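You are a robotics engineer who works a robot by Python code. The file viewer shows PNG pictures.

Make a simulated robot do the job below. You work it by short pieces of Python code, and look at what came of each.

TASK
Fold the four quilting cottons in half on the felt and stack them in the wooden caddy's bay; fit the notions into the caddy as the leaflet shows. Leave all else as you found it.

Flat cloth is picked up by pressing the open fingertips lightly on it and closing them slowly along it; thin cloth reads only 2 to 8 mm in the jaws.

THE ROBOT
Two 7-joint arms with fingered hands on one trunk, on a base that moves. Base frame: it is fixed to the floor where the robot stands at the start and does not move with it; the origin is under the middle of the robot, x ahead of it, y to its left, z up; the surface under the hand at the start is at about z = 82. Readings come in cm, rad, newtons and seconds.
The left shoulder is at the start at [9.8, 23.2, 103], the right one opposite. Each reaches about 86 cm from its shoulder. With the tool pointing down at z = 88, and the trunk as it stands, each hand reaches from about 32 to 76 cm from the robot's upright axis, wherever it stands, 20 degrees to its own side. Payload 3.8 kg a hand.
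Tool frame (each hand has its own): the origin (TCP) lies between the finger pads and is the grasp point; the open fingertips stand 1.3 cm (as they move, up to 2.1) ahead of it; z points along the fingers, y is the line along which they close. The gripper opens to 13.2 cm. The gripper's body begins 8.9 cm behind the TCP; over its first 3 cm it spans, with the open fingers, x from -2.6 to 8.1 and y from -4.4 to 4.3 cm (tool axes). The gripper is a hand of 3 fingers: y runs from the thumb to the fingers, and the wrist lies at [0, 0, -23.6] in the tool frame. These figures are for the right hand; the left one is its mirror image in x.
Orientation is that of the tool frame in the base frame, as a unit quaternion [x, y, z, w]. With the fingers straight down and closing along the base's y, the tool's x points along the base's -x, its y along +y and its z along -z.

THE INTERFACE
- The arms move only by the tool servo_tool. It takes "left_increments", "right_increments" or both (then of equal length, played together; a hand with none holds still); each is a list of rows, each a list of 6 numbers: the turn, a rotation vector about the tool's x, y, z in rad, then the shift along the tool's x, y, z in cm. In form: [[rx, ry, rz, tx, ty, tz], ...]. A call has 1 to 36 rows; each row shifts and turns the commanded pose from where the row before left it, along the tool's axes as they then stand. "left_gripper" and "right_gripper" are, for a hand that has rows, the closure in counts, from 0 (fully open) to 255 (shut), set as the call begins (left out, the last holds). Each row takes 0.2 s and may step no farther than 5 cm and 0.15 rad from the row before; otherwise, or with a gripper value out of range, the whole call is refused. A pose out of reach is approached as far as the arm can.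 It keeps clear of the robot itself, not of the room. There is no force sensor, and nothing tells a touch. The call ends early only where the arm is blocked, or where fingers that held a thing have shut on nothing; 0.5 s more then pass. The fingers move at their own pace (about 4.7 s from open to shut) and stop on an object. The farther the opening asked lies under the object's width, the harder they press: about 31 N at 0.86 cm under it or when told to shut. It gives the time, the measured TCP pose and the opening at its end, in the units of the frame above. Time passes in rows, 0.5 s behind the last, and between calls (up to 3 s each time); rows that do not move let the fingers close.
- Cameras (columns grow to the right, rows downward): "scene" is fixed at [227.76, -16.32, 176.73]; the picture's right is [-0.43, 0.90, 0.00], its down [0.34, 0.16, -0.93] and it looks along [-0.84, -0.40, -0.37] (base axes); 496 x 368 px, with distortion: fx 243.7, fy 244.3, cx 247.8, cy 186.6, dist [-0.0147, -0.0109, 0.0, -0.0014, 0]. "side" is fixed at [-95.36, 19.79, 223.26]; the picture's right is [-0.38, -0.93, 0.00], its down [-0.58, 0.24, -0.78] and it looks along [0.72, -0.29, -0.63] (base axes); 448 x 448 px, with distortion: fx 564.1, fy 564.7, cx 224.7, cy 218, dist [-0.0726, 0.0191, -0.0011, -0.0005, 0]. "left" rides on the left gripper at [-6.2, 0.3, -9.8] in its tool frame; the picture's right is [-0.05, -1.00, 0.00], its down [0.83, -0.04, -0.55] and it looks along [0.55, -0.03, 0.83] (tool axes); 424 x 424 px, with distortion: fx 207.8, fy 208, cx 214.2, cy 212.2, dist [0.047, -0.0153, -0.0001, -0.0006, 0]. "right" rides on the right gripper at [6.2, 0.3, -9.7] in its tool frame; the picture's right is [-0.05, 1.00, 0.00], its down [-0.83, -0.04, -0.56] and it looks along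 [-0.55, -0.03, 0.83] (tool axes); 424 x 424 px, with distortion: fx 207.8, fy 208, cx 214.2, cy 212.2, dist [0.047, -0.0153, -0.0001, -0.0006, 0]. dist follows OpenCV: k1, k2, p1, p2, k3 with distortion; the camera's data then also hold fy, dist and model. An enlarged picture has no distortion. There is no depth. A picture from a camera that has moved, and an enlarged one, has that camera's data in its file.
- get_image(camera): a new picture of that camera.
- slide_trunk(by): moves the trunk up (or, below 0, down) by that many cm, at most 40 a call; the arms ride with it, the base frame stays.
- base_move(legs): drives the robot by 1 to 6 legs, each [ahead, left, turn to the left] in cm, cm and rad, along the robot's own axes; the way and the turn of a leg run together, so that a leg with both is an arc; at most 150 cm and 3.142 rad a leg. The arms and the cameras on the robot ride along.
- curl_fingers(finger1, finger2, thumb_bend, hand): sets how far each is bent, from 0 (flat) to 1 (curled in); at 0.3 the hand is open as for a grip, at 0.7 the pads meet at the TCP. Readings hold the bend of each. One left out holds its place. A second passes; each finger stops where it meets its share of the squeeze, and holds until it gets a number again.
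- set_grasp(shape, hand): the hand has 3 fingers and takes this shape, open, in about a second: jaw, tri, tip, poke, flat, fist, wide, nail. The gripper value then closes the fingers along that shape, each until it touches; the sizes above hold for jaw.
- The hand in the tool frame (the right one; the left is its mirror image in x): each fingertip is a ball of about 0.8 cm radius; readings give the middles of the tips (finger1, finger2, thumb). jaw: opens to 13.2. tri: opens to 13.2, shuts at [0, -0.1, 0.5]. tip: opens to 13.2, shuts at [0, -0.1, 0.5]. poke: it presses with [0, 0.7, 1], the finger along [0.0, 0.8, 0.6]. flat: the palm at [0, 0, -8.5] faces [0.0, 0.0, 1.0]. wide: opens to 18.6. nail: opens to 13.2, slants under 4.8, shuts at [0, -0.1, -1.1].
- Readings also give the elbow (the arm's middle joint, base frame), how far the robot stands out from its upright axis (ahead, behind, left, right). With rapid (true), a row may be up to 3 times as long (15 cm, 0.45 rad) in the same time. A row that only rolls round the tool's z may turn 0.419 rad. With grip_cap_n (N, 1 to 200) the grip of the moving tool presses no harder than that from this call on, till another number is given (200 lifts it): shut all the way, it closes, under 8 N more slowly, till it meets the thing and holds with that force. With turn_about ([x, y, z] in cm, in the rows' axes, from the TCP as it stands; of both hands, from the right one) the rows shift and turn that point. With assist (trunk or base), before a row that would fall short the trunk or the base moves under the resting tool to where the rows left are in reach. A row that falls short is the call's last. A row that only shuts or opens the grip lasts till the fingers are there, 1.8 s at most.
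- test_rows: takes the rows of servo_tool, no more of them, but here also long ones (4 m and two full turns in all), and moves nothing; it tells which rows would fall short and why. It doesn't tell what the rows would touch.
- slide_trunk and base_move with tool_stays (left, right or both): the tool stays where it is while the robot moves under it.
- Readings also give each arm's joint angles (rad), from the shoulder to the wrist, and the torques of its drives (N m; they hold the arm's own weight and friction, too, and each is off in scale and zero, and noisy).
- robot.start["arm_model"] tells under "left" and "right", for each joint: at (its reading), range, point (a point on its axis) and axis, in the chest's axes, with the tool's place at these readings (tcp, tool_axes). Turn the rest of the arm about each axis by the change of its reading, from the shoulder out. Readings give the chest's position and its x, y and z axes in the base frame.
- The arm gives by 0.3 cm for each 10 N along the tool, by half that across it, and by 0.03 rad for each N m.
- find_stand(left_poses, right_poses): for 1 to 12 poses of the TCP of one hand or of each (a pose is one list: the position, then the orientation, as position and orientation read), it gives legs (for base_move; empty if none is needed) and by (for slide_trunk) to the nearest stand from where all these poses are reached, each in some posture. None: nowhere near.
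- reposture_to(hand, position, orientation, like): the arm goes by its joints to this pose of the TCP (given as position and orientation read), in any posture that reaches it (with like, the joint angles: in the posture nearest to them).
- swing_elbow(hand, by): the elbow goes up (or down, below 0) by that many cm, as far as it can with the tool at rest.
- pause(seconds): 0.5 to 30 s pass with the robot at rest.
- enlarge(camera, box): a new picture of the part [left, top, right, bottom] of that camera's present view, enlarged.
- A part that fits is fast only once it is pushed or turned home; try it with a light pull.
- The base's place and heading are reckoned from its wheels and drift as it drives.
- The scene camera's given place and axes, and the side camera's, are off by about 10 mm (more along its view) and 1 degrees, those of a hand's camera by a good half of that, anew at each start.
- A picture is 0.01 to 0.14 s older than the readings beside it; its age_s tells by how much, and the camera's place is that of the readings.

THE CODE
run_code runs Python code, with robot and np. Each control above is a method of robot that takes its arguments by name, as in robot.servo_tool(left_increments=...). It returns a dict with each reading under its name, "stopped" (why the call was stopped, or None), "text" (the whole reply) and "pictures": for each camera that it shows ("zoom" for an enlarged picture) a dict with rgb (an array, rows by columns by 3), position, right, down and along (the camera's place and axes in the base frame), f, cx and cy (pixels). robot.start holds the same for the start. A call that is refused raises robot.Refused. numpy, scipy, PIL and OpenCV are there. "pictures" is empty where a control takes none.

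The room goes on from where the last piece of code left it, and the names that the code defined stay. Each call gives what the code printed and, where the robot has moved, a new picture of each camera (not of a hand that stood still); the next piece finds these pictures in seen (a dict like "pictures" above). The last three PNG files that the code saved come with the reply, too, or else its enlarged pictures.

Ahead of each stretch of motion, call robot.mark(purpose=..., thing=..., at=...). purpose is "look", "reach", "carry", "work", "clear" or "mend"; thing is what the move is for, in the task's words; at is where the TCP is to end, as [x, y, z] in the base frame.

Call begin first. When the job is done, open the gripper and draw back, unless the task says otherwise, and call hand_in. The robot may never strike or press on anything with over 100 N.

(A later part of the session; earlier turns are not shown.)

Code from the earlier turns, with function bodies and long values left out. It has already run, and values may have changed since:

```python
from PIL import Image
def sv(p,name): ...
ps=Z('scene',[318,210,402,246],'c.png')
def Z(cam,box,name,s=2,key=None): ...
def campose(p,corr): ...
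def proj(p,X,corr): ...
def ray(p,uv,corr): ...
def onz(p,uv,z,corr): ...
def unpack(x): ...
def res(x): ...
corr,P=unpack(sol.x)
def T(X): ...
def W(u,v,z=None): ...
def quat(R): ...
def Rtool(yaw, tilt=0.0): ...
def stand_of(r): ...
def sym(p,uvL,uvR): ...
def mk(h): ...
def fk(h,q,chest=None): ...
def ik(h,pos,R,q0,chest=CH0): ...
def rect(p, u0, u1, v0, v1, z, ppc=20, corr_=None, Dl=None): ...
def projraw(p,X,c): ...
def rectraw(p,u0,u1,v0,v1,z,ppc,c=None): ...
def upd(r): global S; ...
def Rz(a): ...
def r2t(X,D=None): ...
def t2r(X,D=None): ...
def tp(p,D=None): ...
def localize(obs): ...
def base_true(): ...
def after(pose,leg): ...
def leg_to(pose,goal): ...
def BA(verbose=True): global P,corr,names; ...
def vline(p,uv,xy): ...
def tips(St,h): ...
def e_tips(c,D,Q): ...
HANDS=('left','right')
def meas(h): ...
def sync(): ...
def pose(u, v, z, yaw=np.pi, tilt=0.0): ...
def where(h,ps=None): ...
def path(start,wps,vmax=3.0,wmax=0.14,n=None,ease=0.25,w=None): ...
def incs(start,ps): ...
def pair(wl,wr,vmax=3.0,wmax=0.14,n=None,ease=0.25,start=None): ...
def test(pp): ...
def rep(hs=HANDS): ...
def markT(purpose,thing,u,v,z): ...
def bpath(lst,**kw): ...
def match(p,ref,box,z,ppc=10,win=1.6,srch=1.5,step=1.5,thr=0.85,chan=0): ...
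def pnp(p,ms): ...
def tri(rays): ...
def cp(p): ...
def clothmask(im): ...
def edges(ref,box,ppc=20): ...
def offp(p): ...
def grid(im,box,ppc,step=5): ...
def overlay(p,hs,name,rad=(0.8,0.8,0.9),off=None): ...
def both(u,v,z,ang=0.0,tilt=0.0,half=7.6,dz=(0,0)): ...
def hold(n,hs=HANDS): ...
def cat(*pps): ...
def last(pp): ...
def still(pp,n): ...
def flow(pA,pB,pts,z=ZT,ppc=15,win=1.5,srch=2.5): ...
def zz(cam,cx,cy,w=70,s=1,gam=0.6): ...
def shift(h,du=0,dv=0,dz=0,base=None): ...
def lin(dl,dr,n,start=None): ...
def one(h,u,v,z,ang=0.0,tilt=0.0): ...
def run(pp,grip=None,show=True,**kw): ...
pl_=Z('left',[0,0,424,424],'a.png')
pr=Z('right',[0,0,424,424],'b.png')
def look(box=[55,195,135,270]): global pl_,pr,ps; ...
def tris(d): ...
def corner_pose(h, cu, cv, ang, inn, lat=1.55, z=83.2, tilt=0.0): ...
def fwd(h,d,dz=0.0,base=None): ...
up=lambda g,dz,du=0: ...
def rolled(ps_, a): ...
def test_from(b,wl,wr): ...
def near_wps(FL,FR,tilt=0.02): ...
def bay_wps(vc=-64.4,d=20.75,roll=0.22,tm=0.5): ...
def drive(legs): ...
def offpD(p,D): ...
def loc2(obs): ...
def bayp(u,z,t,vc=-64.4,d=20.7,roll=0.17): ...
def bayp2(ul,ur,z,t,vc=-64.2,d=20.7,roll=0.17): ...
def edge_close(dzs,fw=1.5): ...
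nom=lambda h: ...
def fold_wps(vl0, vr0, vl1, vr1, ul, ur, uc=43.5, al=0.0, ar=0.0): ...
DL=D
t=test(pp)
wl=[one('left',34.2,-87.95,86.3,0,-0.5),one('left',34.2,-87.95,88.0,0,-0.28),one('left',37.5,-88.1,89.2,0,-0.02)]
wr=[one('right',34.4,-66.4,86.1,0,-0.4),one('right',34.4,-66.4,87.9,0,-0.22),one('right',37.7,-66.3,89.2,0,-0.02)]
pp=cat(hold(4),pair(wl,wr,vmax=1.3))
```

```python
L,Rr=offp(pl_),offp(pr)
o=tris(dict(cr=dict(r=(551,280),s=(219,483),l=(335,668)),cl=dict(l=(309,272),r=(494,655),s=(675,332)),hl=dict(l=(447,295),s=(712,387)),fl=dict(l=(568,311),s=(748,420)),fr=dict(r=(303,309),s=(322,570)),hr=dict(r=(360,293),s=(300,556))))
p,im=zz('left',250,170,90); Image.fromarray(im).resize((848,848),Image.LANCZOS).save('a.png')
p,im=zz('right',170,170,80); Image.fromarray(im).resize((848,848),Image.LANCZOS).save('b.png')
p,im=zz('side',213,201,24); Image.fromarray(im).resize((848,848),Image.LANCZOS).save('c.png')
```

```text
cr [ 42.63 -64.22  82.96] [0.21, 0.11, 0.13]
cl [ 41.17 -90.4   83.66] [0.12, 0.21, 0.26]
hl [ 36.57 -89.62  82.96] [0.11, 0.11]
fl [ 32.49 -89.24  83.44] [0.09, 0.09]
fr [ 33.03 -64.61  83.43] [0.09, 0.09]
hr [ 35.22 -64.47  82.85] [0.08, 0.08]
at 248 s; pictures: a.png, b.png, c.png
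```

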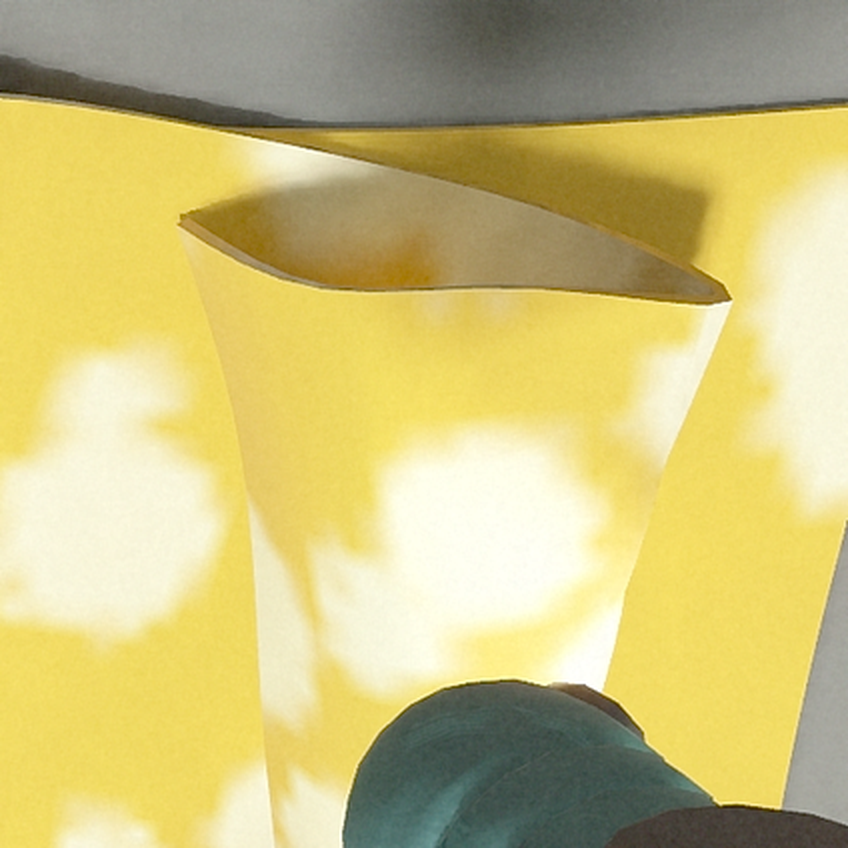

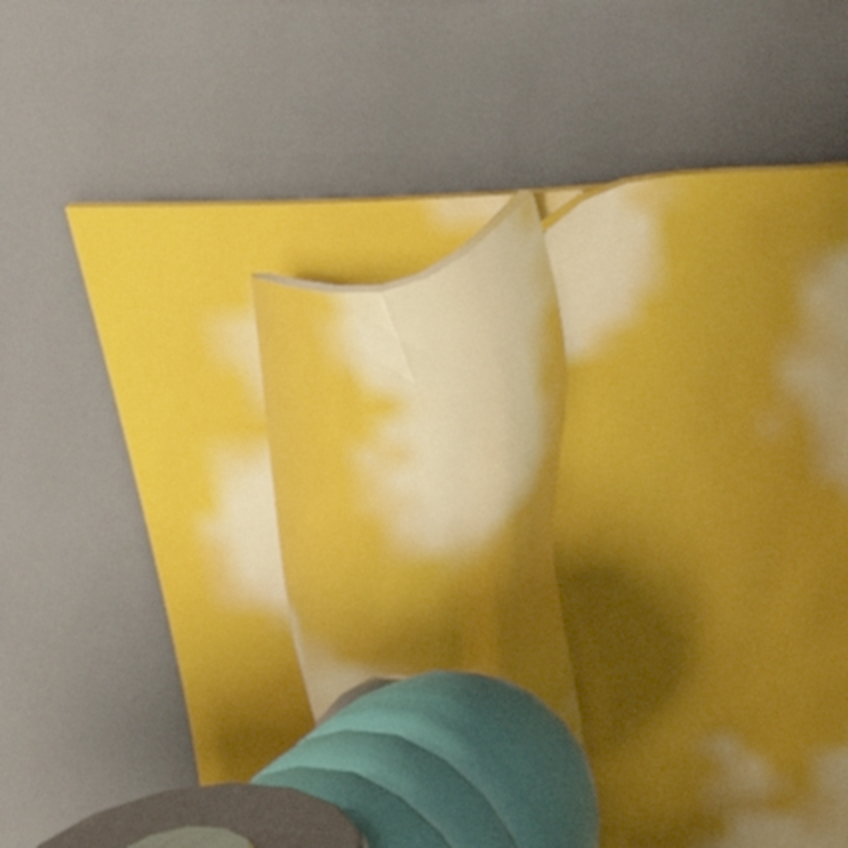

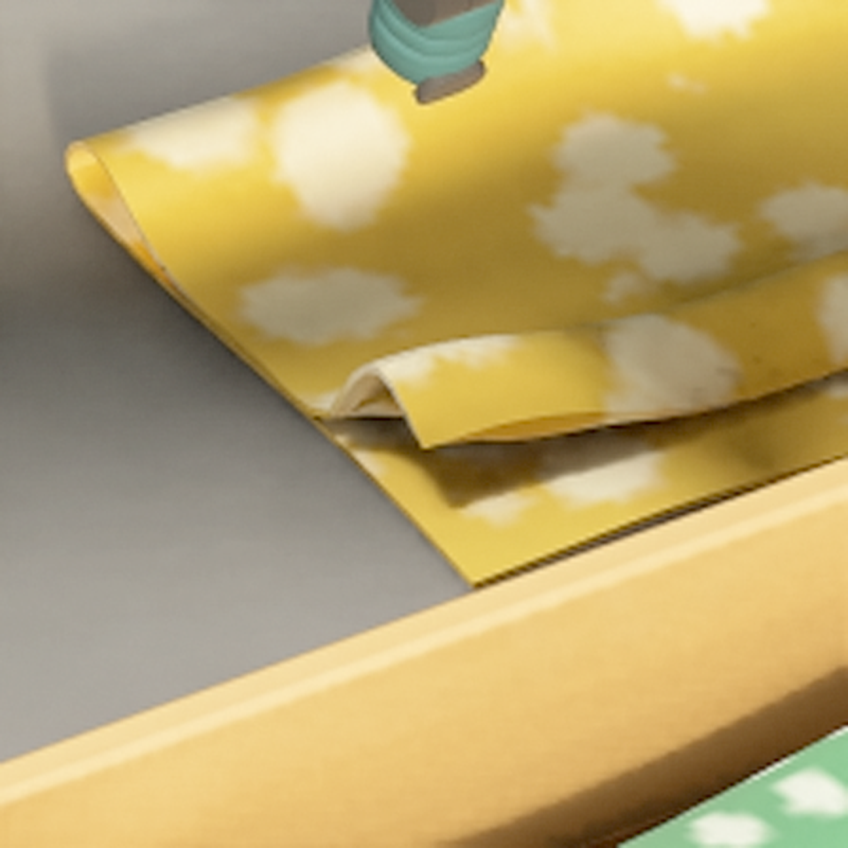

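```python
tl=0.42
wl=[one('left',36.4,-86.8,86.8,0,tl),one('left',35.6,-86.3,84.95,0,tl),one('left',33.0,-86.3,84.9,0,tl),one('left',30.9,-86.3,85.1,0,tl),one('left',31.2,-86.5,87.2,0,0.35),one('left',34.5,-87.3,89.5,0,0.15)]
wr=[one('right',35.8,-67.6,86.8,0,tl),one('right',34.7,-68.0,84.9,0,tl),one('right',32.7,-68.0,84.85,0,tl),one('right',31.0,-68.0,85.1,0,tl),one('right',31.3,-67.8,87.2,0,0.35),one('right',34.8,-67,89.5,0,0.15)]
pp=pair(wl,wr,vmax=1.1,ease=0.15); t=test(pp); print(len(pp['left']),t)
print([where('left',p).round(1).tolist() for p in pp['left']])
assert 'every row' in t
markT('mend','yellow quilting cotton',31,-77.2,85.1)
run(pp)
look([175,140,280,235])
```

```text
19 every row is in reach
left fingertips at the last pose, as now bent (base frame): [[96.1, -68.2, 88.4], [95.5, -65.9, 88.4], [91.1, -68.2, 89.3]]
right fingertips at the last pose, as now bent (base frame): [[90.8, -45.8, 88.9], [91.4, -48.1, 88.9], [86.4, -48.2, 89.8]]
[[37.6, -88.2, 88.9], [37.4, -88.0, 88.5], [37.1, -87.6, 87.8], [36.8, -87.2, 87.1], [36.4, -87.0, 86.3], [36.1, -86.7, 85.2], [35.7, -86.5, 84.7], [34.7, -86.5, 84.7], [33.6, -86.5, 84.7], [32.4, -86.5, 84.7], [31.2, -86.5, 84.8], [31.1, -86.6, 85.2], [31.2, -86.7, 86.4], [31.5, -86.8, 87.3], [32.0, -86.9, 88.0], [32.8, -87.1, 88.6], [33.7, -87.3, 89.0], [34.4, -87.5, 89.2], [34.6, -87.5, 89.3]]
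left at [ 34.61 -87.51  89.27] err [-0.05  0.03 -0.03] rot [-0.17 -0.11 -0.09] w 3.23 tips [[-1.17, 2.38, 0.45], [1.2, 2.36, 0.53], [-0.03, -2.5, 0.51]] 
   q [2.541, 1.096, -1.78, 1.758, -1.288, 1.321, 1.122] tq [12.83, 0.67, 6.14, -3.68, 0.05, 0.03, 0.05]
right at [ 35.15 -66.86  89.8 ] err [0.04 0.05 0.05] rot [-0.03 -0.03 -0.03] w 3.14 tips [[1.21, 2.34, 0.62], [-1.27, 2.39, 0.48], [-0.04, -2.49, 0.41]] 
   q [2.41, 0.988, -1.552, 1.696, -1.354, 1.456, 1.203] tq [14.37, 2.8, 6.39, -1.74, -0.02, 0.07, 0.0]
at 253 s; pictures: scene, right, left, side, a.png, b.png, c.png
```

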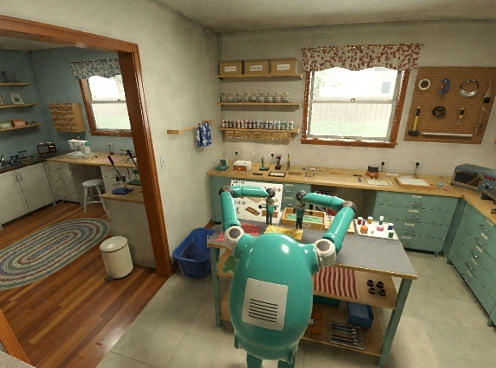

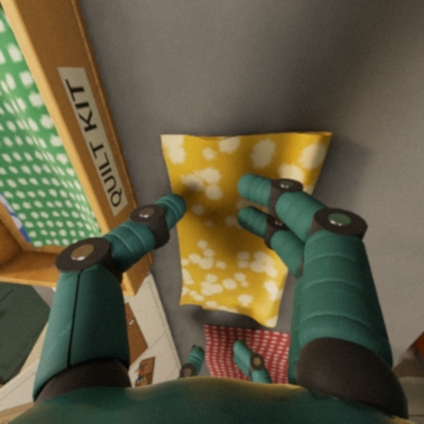

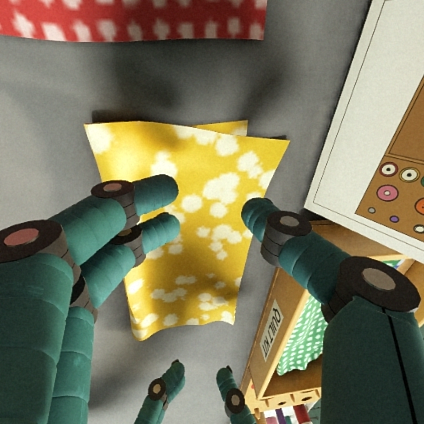

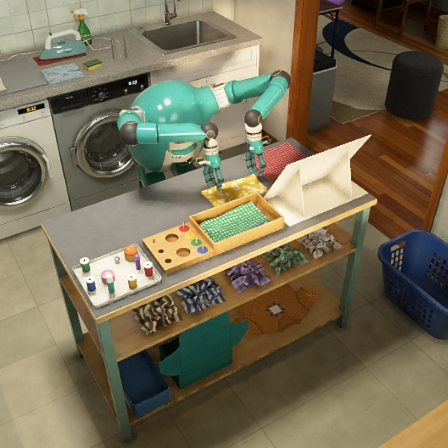

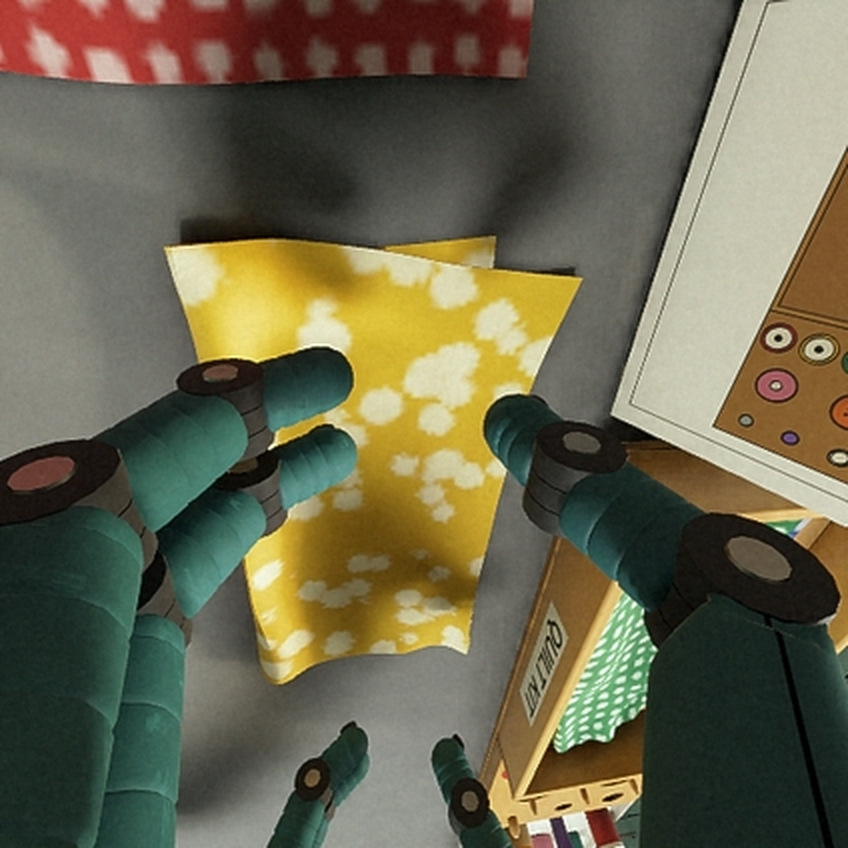

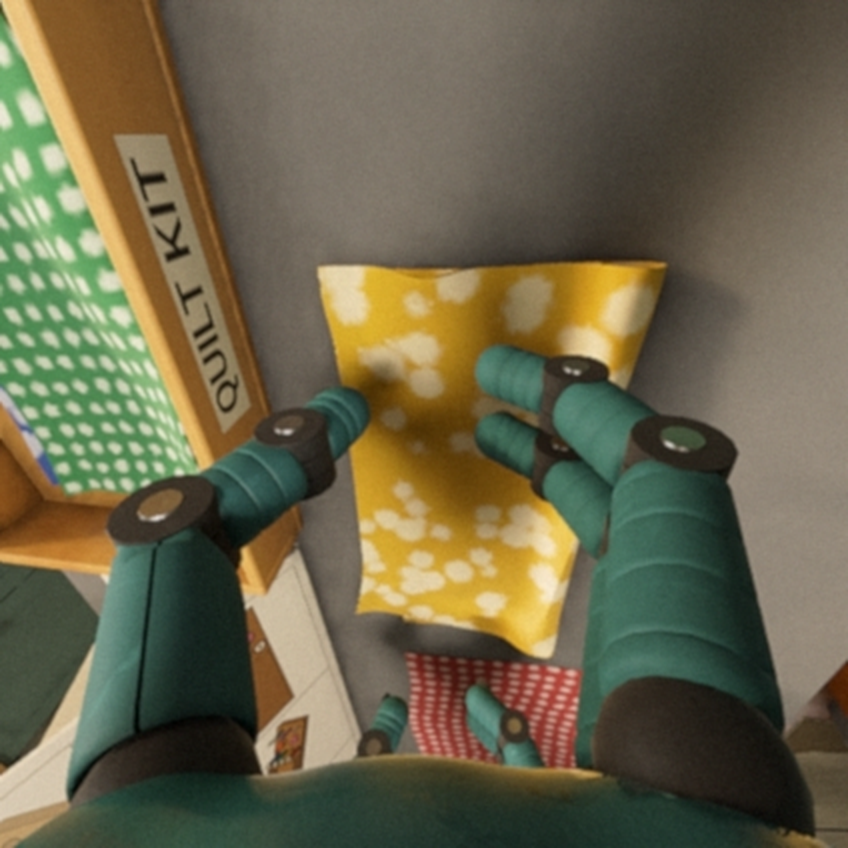

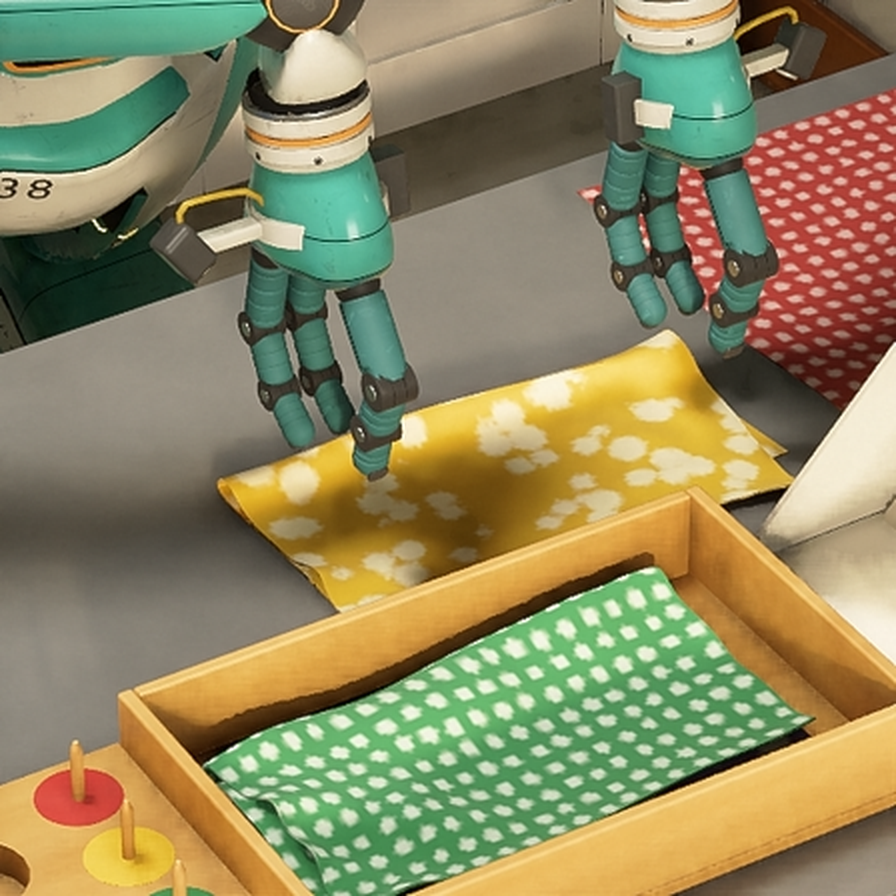

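```python
L,Rr=offp(pl_),offp(pr)
o=tris(dict(cr=dict(r=(667,264),s=(219,483),l=(268,680)),cl=dict(l=(164,247),r=(552,658),s=(675,332)),tl=dict(l=(583,278),r=(358,613)),tr=dict(r=(317,267),l=(468,654))))
print('under-left',T(onz(L,(496,236),82.12,corr)))
for uv in [(164,247),(180,300),(197,355),(243,565)]: print('l',uv,T(onz(L,uv,83.4,corr)))
for uv in [(667,264),(652,320),(632,380),(578,555)]: print('r',uv,T(onz(Rr,uv,83.0,corr)))
```

```text
cr [ 42.66 -64.24  82.94] [0.14, 0.12, 0.07]
cl [ 41.33 -90.44  83.49] [0.17, 0.11, 0.25]
tl [ 27.28 -89.19  82.7 ] [0.03, 0.03]
tr [ 29.48 -64.15  83.08] [0.03, 0.03]
under-left [ 30.7  -90.53  82.12]
l (164, 247) [ 41.48 -90.29  83.4 ]
l (180, 300) [ 41.44 -88.68  83.4 ]
l (197, 355) [ 41.39 -86.76  83.4 ]
l (243, 565) [ 41.91 -75.76  83.4 ]
r (667, 264) [ 42.78 -64.28  83.  ]
r (652, 320) [ 42.73 -66.37  83.  ]
r (632, 380) [ 42.52 -69.01  83.  ]
r (578, 555) [ 41.84 -80.29  83.  ]
at 253 s; pictures: none, as the robot has not moved
```

```python
gl=corner_pose('left',41.45,-90.35,0.0,1.35,lat=1.9,z=83.27,tilt=0.035)
gr=corner_pose('right',42.78,-64.28,-0.05,1.3,lat=1.9,z=83.2,tilt=0.035)
pp=pair([up(gl,3.4,-0.3),gl],[up(gr,3.4,-0.3),gr],vmax=1.7)
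print(len(pp['left']),test(pp))
markT('reach','folded yellow quilting cotton',40.8,-77.3,83.3)
run(pp)
look([175,140,280,235])
```

```text
9 every row is in reach
left fingertips at the last pose, as now bent (base frame): [[101.9, -67.9, 82.4], [101.3, -65.6, 82.4], [96.8, -68.0, 82.7]]
right fingertips at the last pose, as now bent (base frame): [[97.1, -43.4, 82.9], [97.6, -45.7, 82.9], [92.6, -45.5, 83.2]]
left at [ 40.21 -88.64  83.11] err [-0.06  0.05  0.04] rot [-0.35 -0.09 -0.13] w 3.25 tips [[-1.17, 2.38, 0.45], [1.2, 2.36, 0.53], [-0.03, -2.5, 0.51]] 
   q [2.463, 1.145, -1.824, 1.932, -1.299, 1.253, 1.208] tq [11.61, 1.06, 5.24, -2.17, 0.2, -0.08, 0.1]
right at [ 41.71 -66.02  83.61] err [0.03 0.   0.16] rot [-0.18 -0.09  0.11] w 3.14 tips [[1.21, 2.34, 0.62], [-1.27, 2.39, 0.48], [-0.04, -2.49, 0.41]] 
   q [2.33, 1.042, -1.593, 1.915, -1.346, 1.377, 1.379] tq [11.87, 2.11, 6.17, -0.5, 0.05, 0.0, 0.06]
at 255 s; pictures: scene, right, left, side, a.png, b.png, c.png
```

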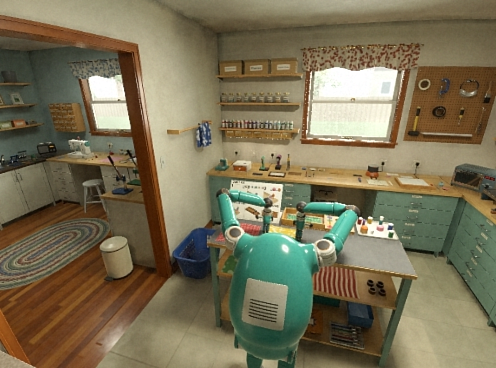

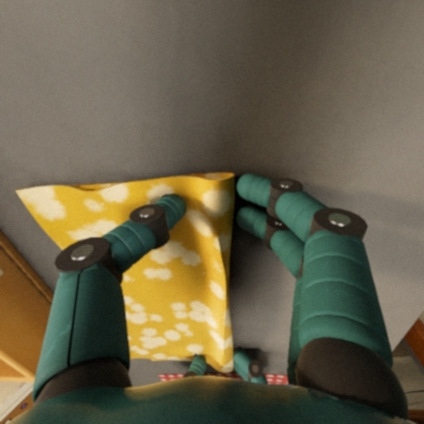

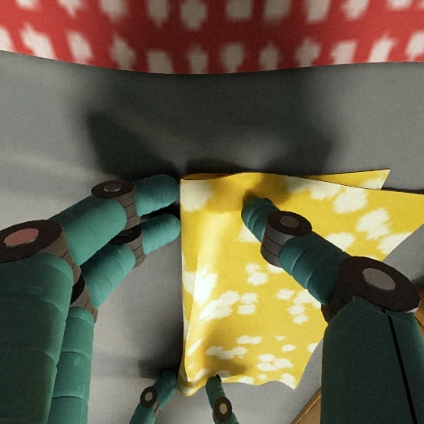

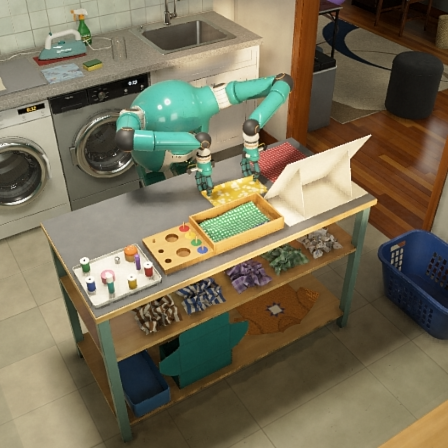

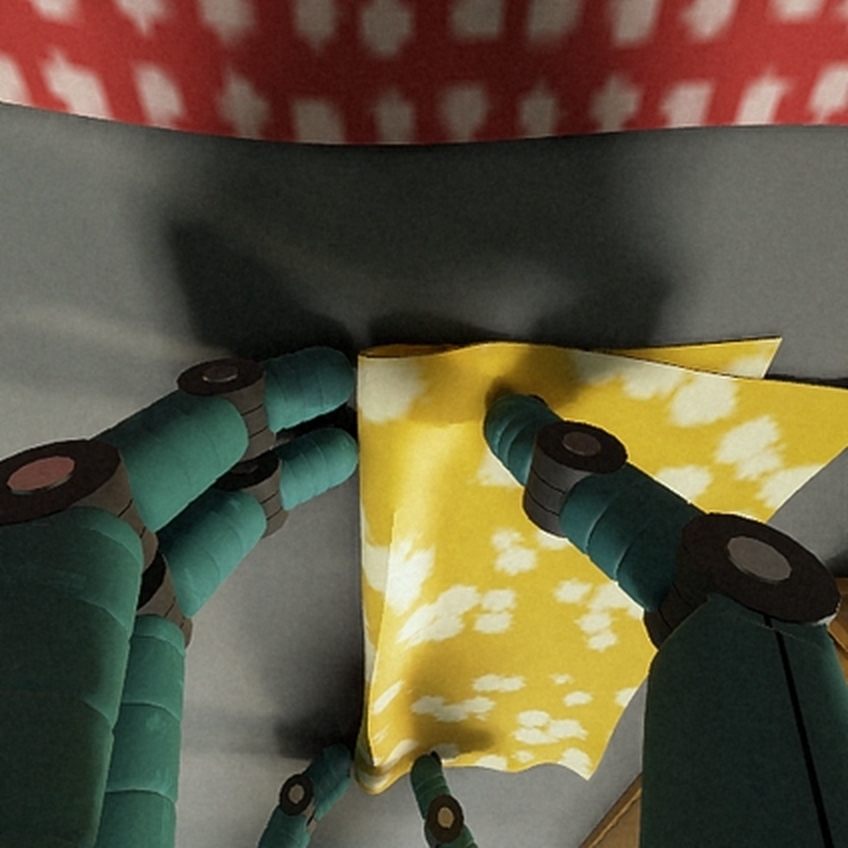

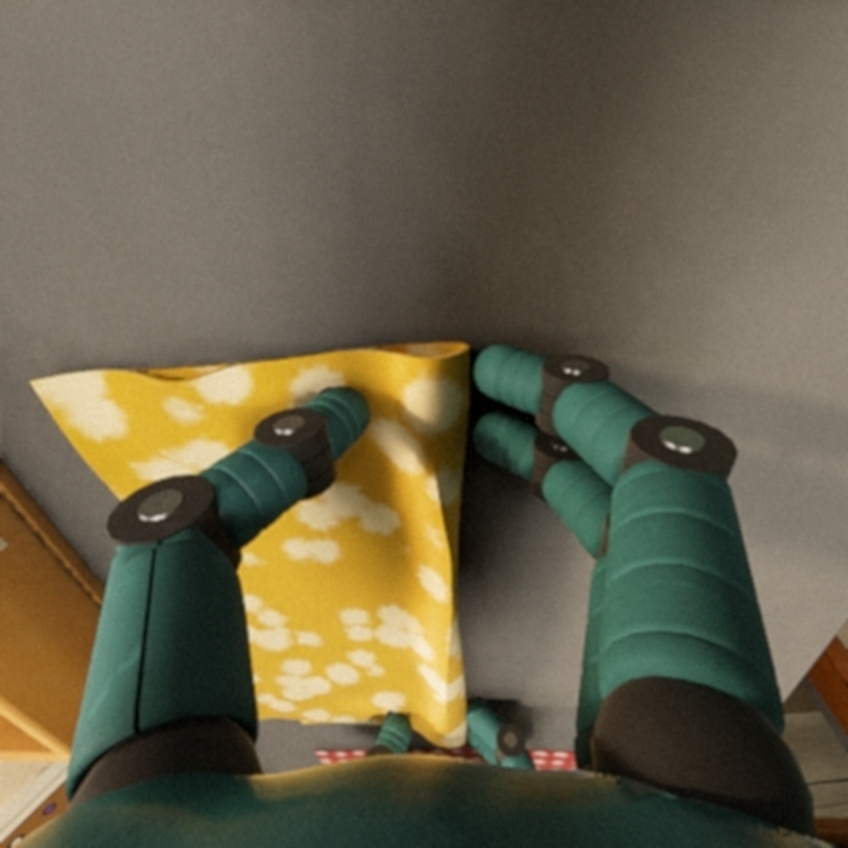

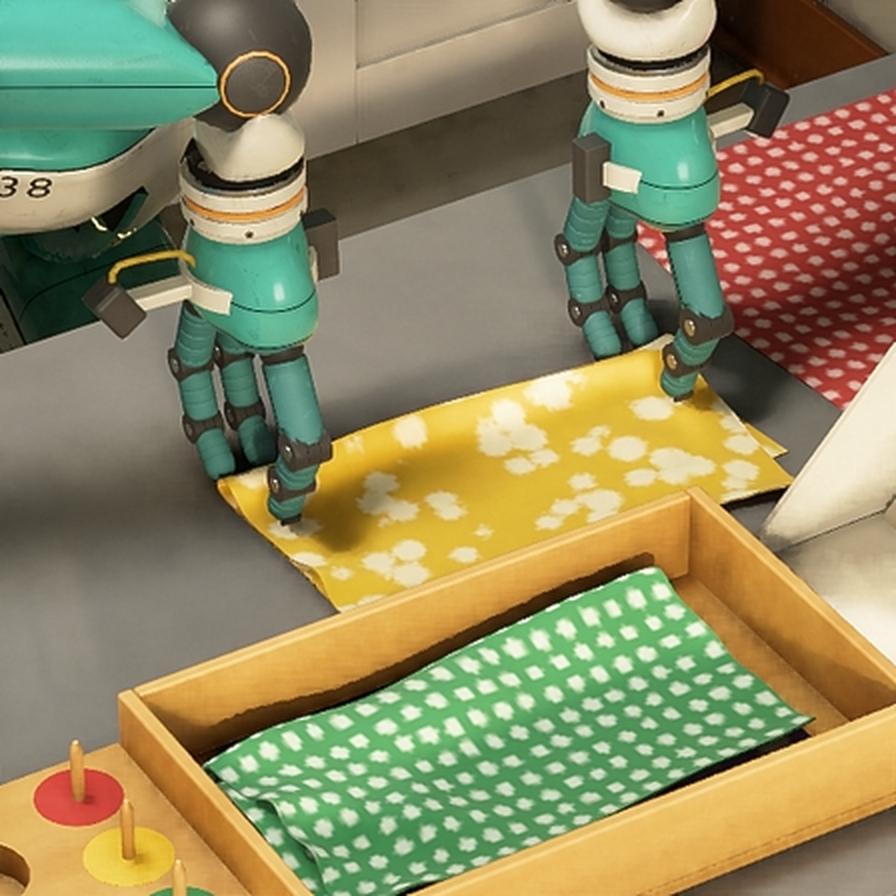

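```python
dzs={'left':-0.08,'right':-0.02}; fw={'left':0.6,'right':0.8}
pp={h:[fwd(h,fw[h]*min(1,(i+1)/5),dzs[h]) for i in range(7)] for h in HANDS}
run(pp,255)
pp=lin((0,0.35,4),(0,-0.35,4),5)
markT('carry','folded yellow quilting cotton',40,-77.3,87.3)
run(pp)
look([175,140,280,235])
```

```text
left at [ 39.67 -88.58  83.16] err [-0.01  0.12  0.17] rot [-0.13  0.02 -0.23] w 0.0 tips [[-1.21, 0.53, 0.58], [1.19, 1.01, 0.65], [-0.04, -0.77, 0.47]] 
   q [2.457, 1.138, -1.82, 1.911, -1.295, 1.255, 1.192] tq [10.64, 0.31, 4.28, -2.89, -0.02, 0.14, 0.14]
right at [ 40.95 -65.96  83.63] err [0.06 0.03 0.2 ] rot [-0.2   0.07  0.02] w 0.04 tips [[1.2, 0.28, 0.61], [-1.18, 0.29, 0.56], [0.08, -1.45, 0.36]] 
   q [2.323, 1.037, -1.59, 1.885, -1.346, 1.381, 1.356] tq [12.1, 2.58, 4.96, -0.89, 0.1, 0.24, 0.12]
left at [ 39.59 -88.32  86.93] err [-0.07  0.01 -0.06] rot [-0.35 -0.09 -0.13] w 0.0 tips [[-1.23, 0.41, 0.5], [1.23, 0.71, 0.51], [-0.04, -0.44, 0.34]] 
   q [2.527, 1.143, -1.803, 1.88, -1.223, 1.323, 1.164] tq [13.7, 0.82, 6.21, -3.67, 0.14, 0.16, 0.02]
right at [ 40.89 -66.33  87.5 ] err [ 0.   -0.01  0.07] rot [-0.18 -0.09  0.02] w 0.0 tips [[1.2, 0.12, 0.38], [-1.21, 0.14, 0.44], [0.04, -1.01, 0.35]] 
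   q [2.379, 1.04, -1.548, 1.852, -1.279, 1.454, 1.335] tq [13.48, 1.99, 6.38, -1.34, 0.04, 0.07, 0.1]
at 258 s; pictures: scene, right, left, side, a.png, b.png, c.png
```

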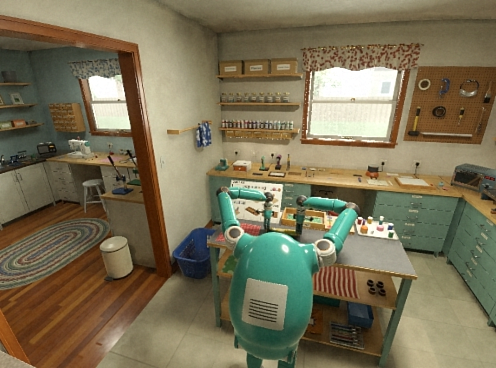

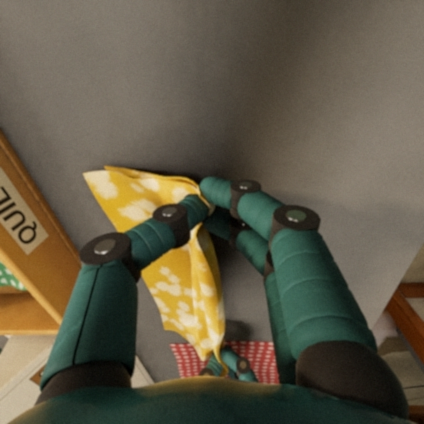

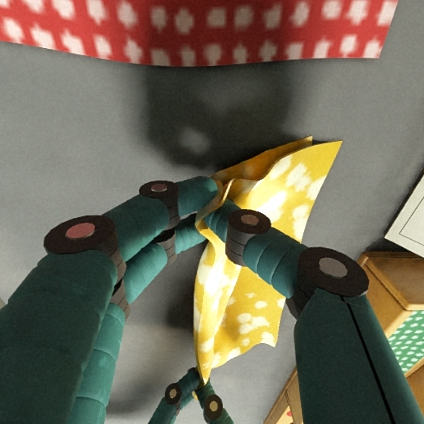

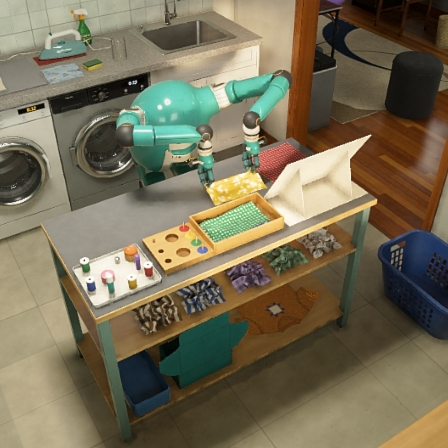

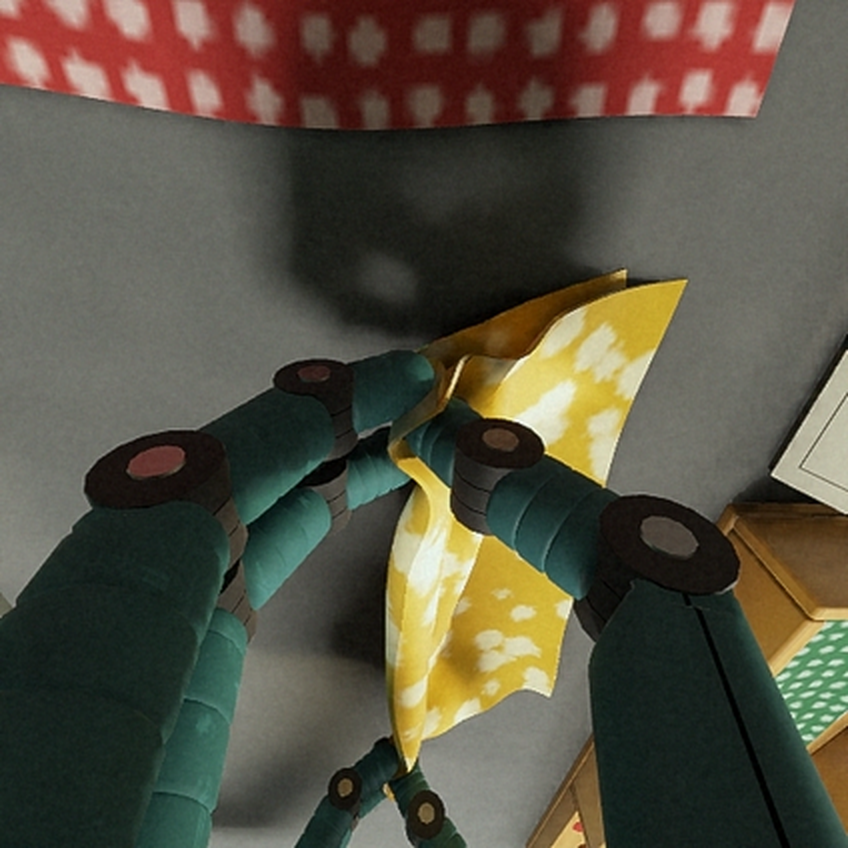

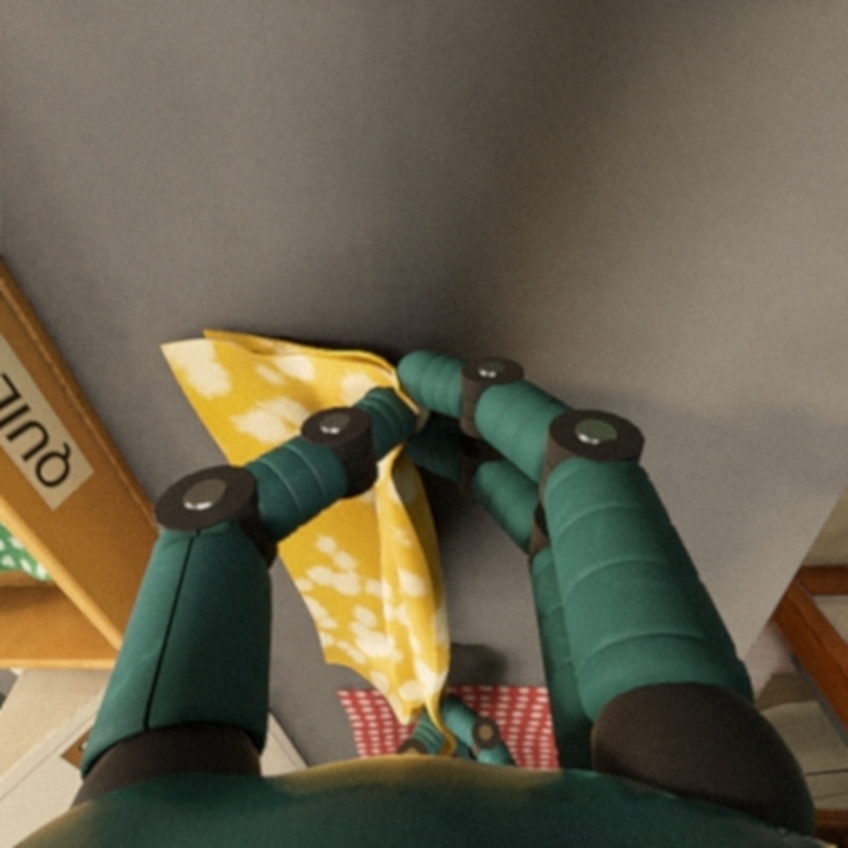

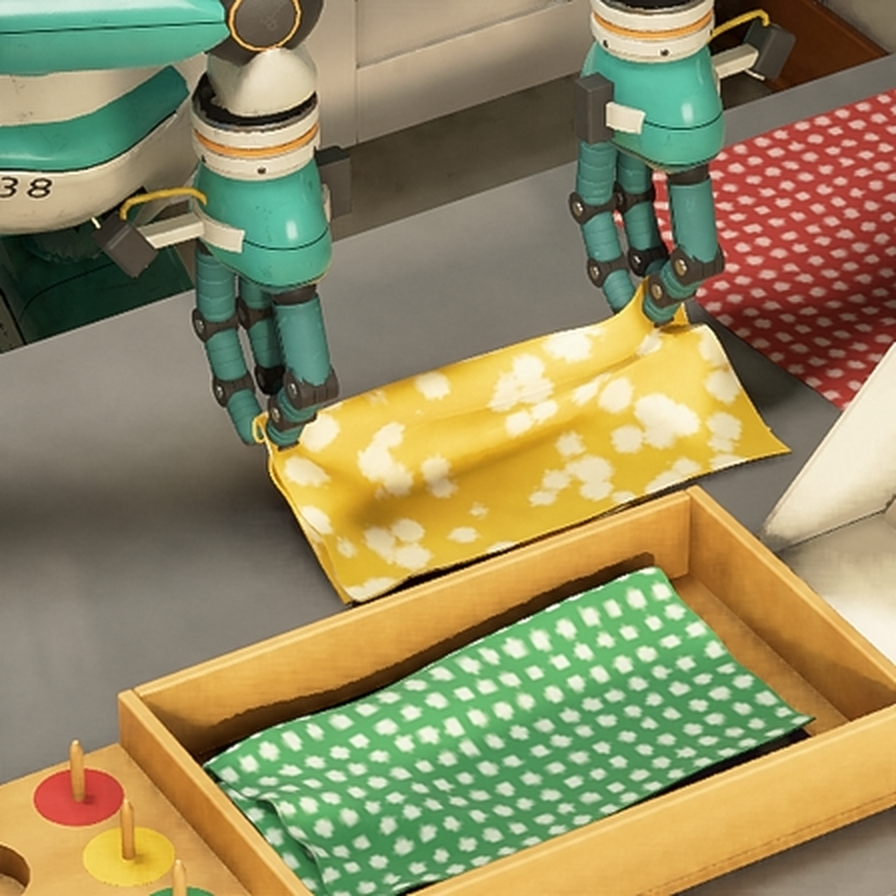

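```python
print(nom('left'),nom('right'))
wl=[one('left',38,-87.6,94,0,0.07),one('left',35.5,-86.0,102.3,0,0.12)]
wr=[one('right',38.7,-66.05,94,-0.02,0.07),one('right',35.5,-64.45,102.3,0,0.12)]
pp=pair(wl,wr,vmax=2.2); print(len(pp['left']))
markT('carry','folded yellow quilting cotton',30.3,-63.6,102.3)
run(pp)
r=drive([leg_to(base_true(),(84.9,-63.3,-np.pi))]); sync()
look([140,150,270,280])
```

```text
[ 39.5  -88.1   87.19] [ 40.59 -66.42  87.18]
11
left at [ 35.6  -86.18 102.01] err [-0.07  0.06 -0.09] rot [-0.23 -0.04 -0.02] w 0.0 tips [[-1.23, 0.41, 0.5], [1.23, 0.71, 0.51], [-0.04, -0.44, 0.34]] 
   q [2.679, 1.045, -1.637, 1.539, -1.129, 1.618, 1.033] tq [13.5, 0.96, 5.32, -3.6, -0.07, 0.0, 0.11]
right at [ 35.84 -64.38 102.6 ] err [ 0.04 -0.02  0.05] rot [ 0.02 -0.19  0.04] w 0.0 tips [[1.2, 0.12, 0.38], [-1.21, 0.14, 0.44], [0.04, -1.01, 0.35]] 
   q [2.574, 1.019, -1.459, 1.501, -1.19, 1.719, 1.054] tq [13.48, 1.45, 5.72, -1.55, -0.12, -0.07, 0.14]
None None (np.float64(84.78361318769544), np.float64(-62.778878395930455), np.float64(-3.14007226829632))
left at [ 30.46 -74.46 102.01] err [ 0.14 -0.31 -0.09] rot [-0.27 -0.12 -0.15] w 0.0 tips [[-1.23, 0.41, 0.5], [1.23, 0.71, 0.51], [-0.04, -0.44, 0.34]] 
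   q [2.679, 1.045, -1.637, 1.539, -1.129, 1.616, 1.033] tq [13.33, 0.47, 5.4, -3.96, -0.02, 0.04, 0.07]
right at [ 30.54 -52.58 102.59] err [ 0.25 -0.31  0.04] rot [-0.12 -0.2  -0.16] w 0.0 tips [[1.2, 0.12, 0.38], [-1.21, 0.14, 0.44], [0.04, -1.01, 0.35]] 
   q [2.574, 1.019, -1.459, 1.501, -1.19, 1.719, 1.054] tq [13.85, 1.78, 6.05, -2.18, -0.08, 0.02, 0.11]
at 264 s; pictures: scene, right, left, side, a.png, b.png, c.png
```

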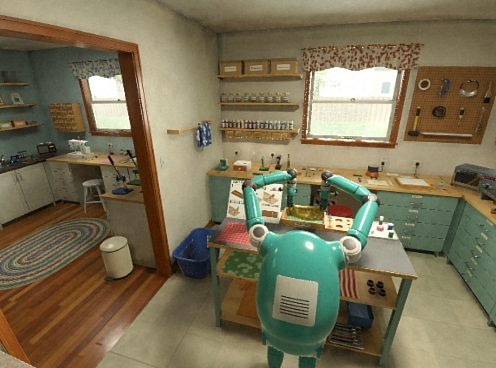

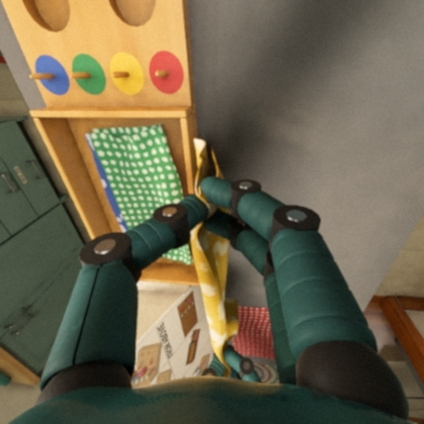

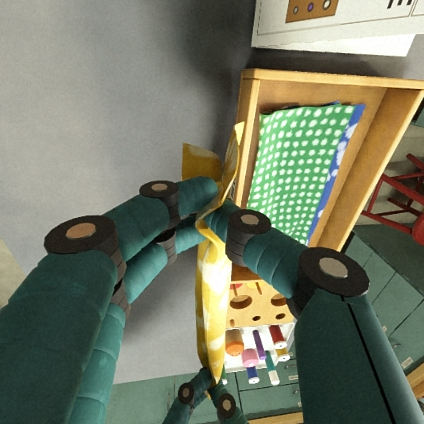

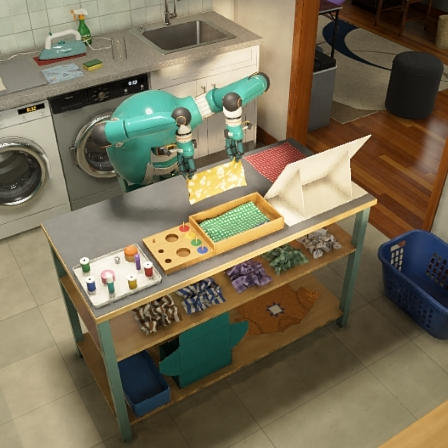

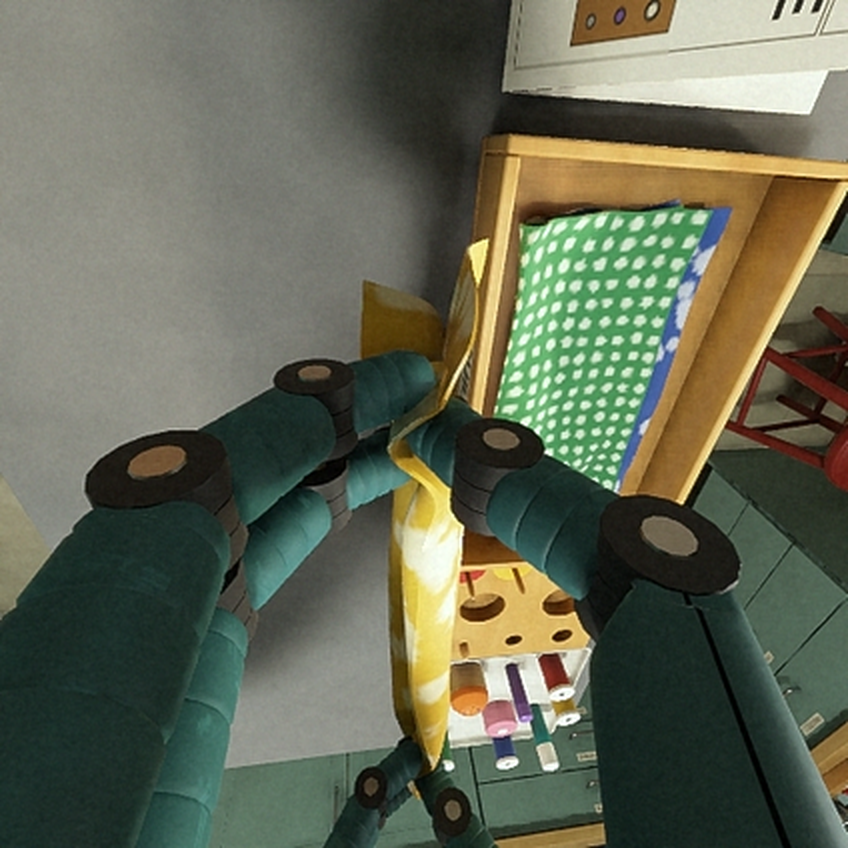

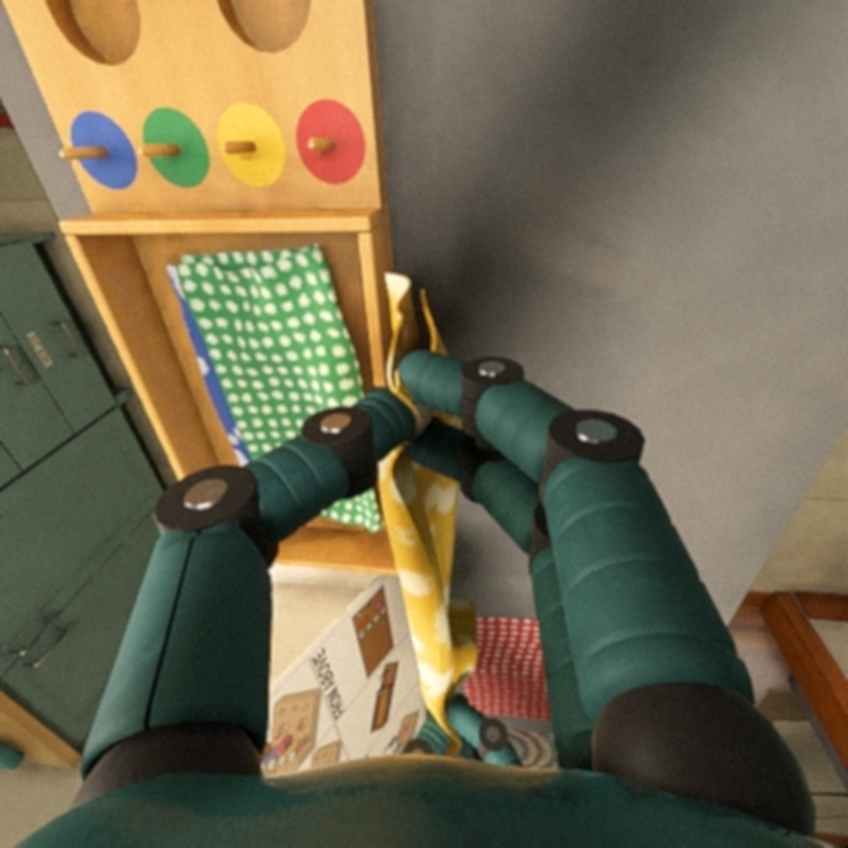

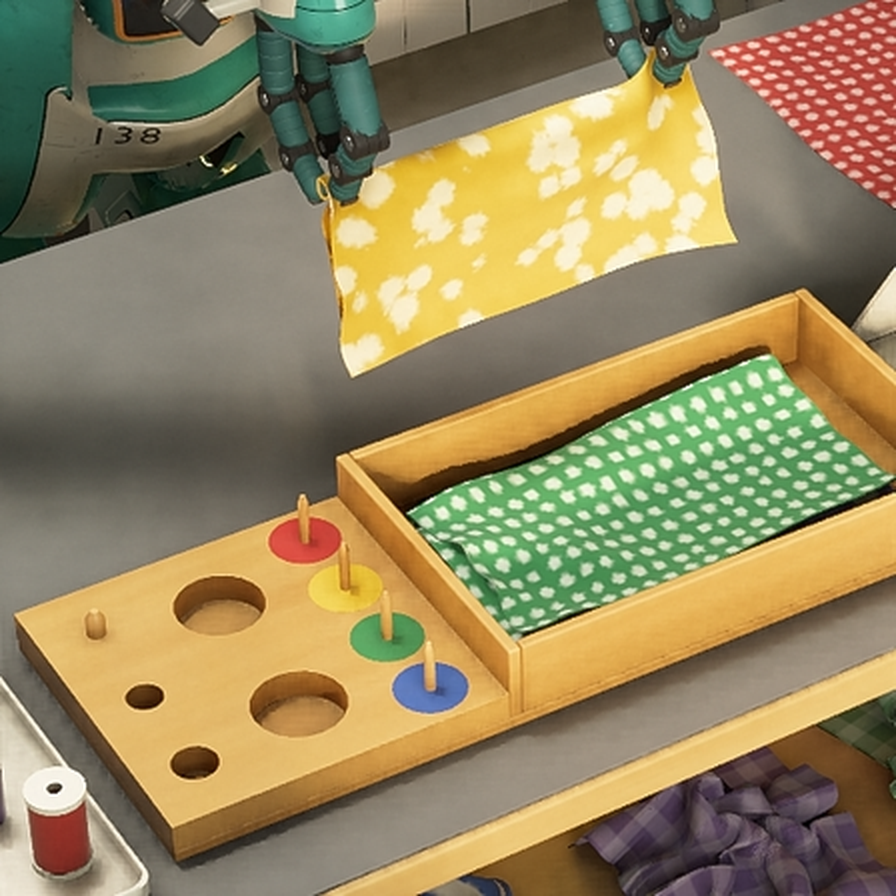

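```python
D=loc2([(pr,dict(d_r=(330,141),d_y=(251,144),d_g=(175,148),d_b=(103,150),p_b=(61,154),p_r=(313,145))),
        (pl_,dict(iFR=(521,155),lfB=(811,114),sp_b=(504,766),sp_r=(562,693),h_n=(514,640),h_g=(561,636)))])
print(D-DL); DL=D; print(base_true()); rep()
L,Rr=offp(pl_),offp(pr)
o=tris(dict(tl=dict(l=(488,239),s=(738,242)),tr=dict(r=(387,273),s=(351,377)),ul=dict(l=(363,280),r=(474,603))))
for z in [90,91,92,93]: X=onz(Rr,(423,289),z,corr); print(T(X),proj(ps,X,corr))
p,im=zz('left',212,175,130); Image.fromarray(im).resize((848,848),Image.LANCZOS).save('a.png')
p,im=zz('right',222,310,90); Image.fromarray(im).resize((848,848),Image.LANCZOS).save('b.png')
p,im=zz('scene',305,212,60); Image.fromarray(im).resize((848,848),Image.LANCZOS).save('c.png')
```

```text
res [-0.4  2.7  0.   2.   0.2  0.4 -0.2  0.7 -2.2 -1.3 -2.   1.5  0.6  1.1 -4.4  1.2  1.6 -1.4 -2.3  1.3 -2.7  0.2 -1.1 -0.4]
[0.06 0.17 0.01 0.  ]
(np.float64(84.91534302668995), np.float64(-62.17877453106961), np.float64(-3.1328248089350352))
left at [ 30.68 -74.25 102.01] err [0. 0. 0.] rot [0. 0. 0.] w 0.0 tips [[-1.23, 0.41, 0.5], [1.23, 0.71, 0.51], [-0.04, -0.44, 0.34]] 
   q [2.679, 1.045, -1.637, 1.539, -1.129, 1.616, 1.033] tq [13.33, 0.47, 5.4, -3.96, -0.02, 0.04, 0.07]
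right at [ 30.6  -52.38 102.59] err [0. 0. 0.] rot [0. 0. 0.] w 0.0 tips [[1.2, 0.12, 0.38], [-1.21, 0.14, 0.44], [0.04, -1.01, 0.35]] 
   q [2.574, 1.019, -1.459, 1.501, -1.19, 1.719, 1.054] tq [13.85, 1.78, 6.05, -2.18, -0.08, 0.02, 0.11]
tl [ 26.32 -76.75  91.29] [0.07, 0.07]
tr [ 26.96 -51.22  91.11] [0.01, 0.01]
ul [ 31.86 -75.33  93.3 ] [0.01, 0.01]
[ 28.6  -52.38  90.  ] [355.77 371.16]
[ 28.75 -52.08  91.  ] [349.27 357.39]
[ 28.9  -51.79  92.  ] [342.73 343.55]
[ 29.04 -51.49  93.  ] [336.15 329.62]
at 264 s; pictures: a.png, b.png, c.png
```

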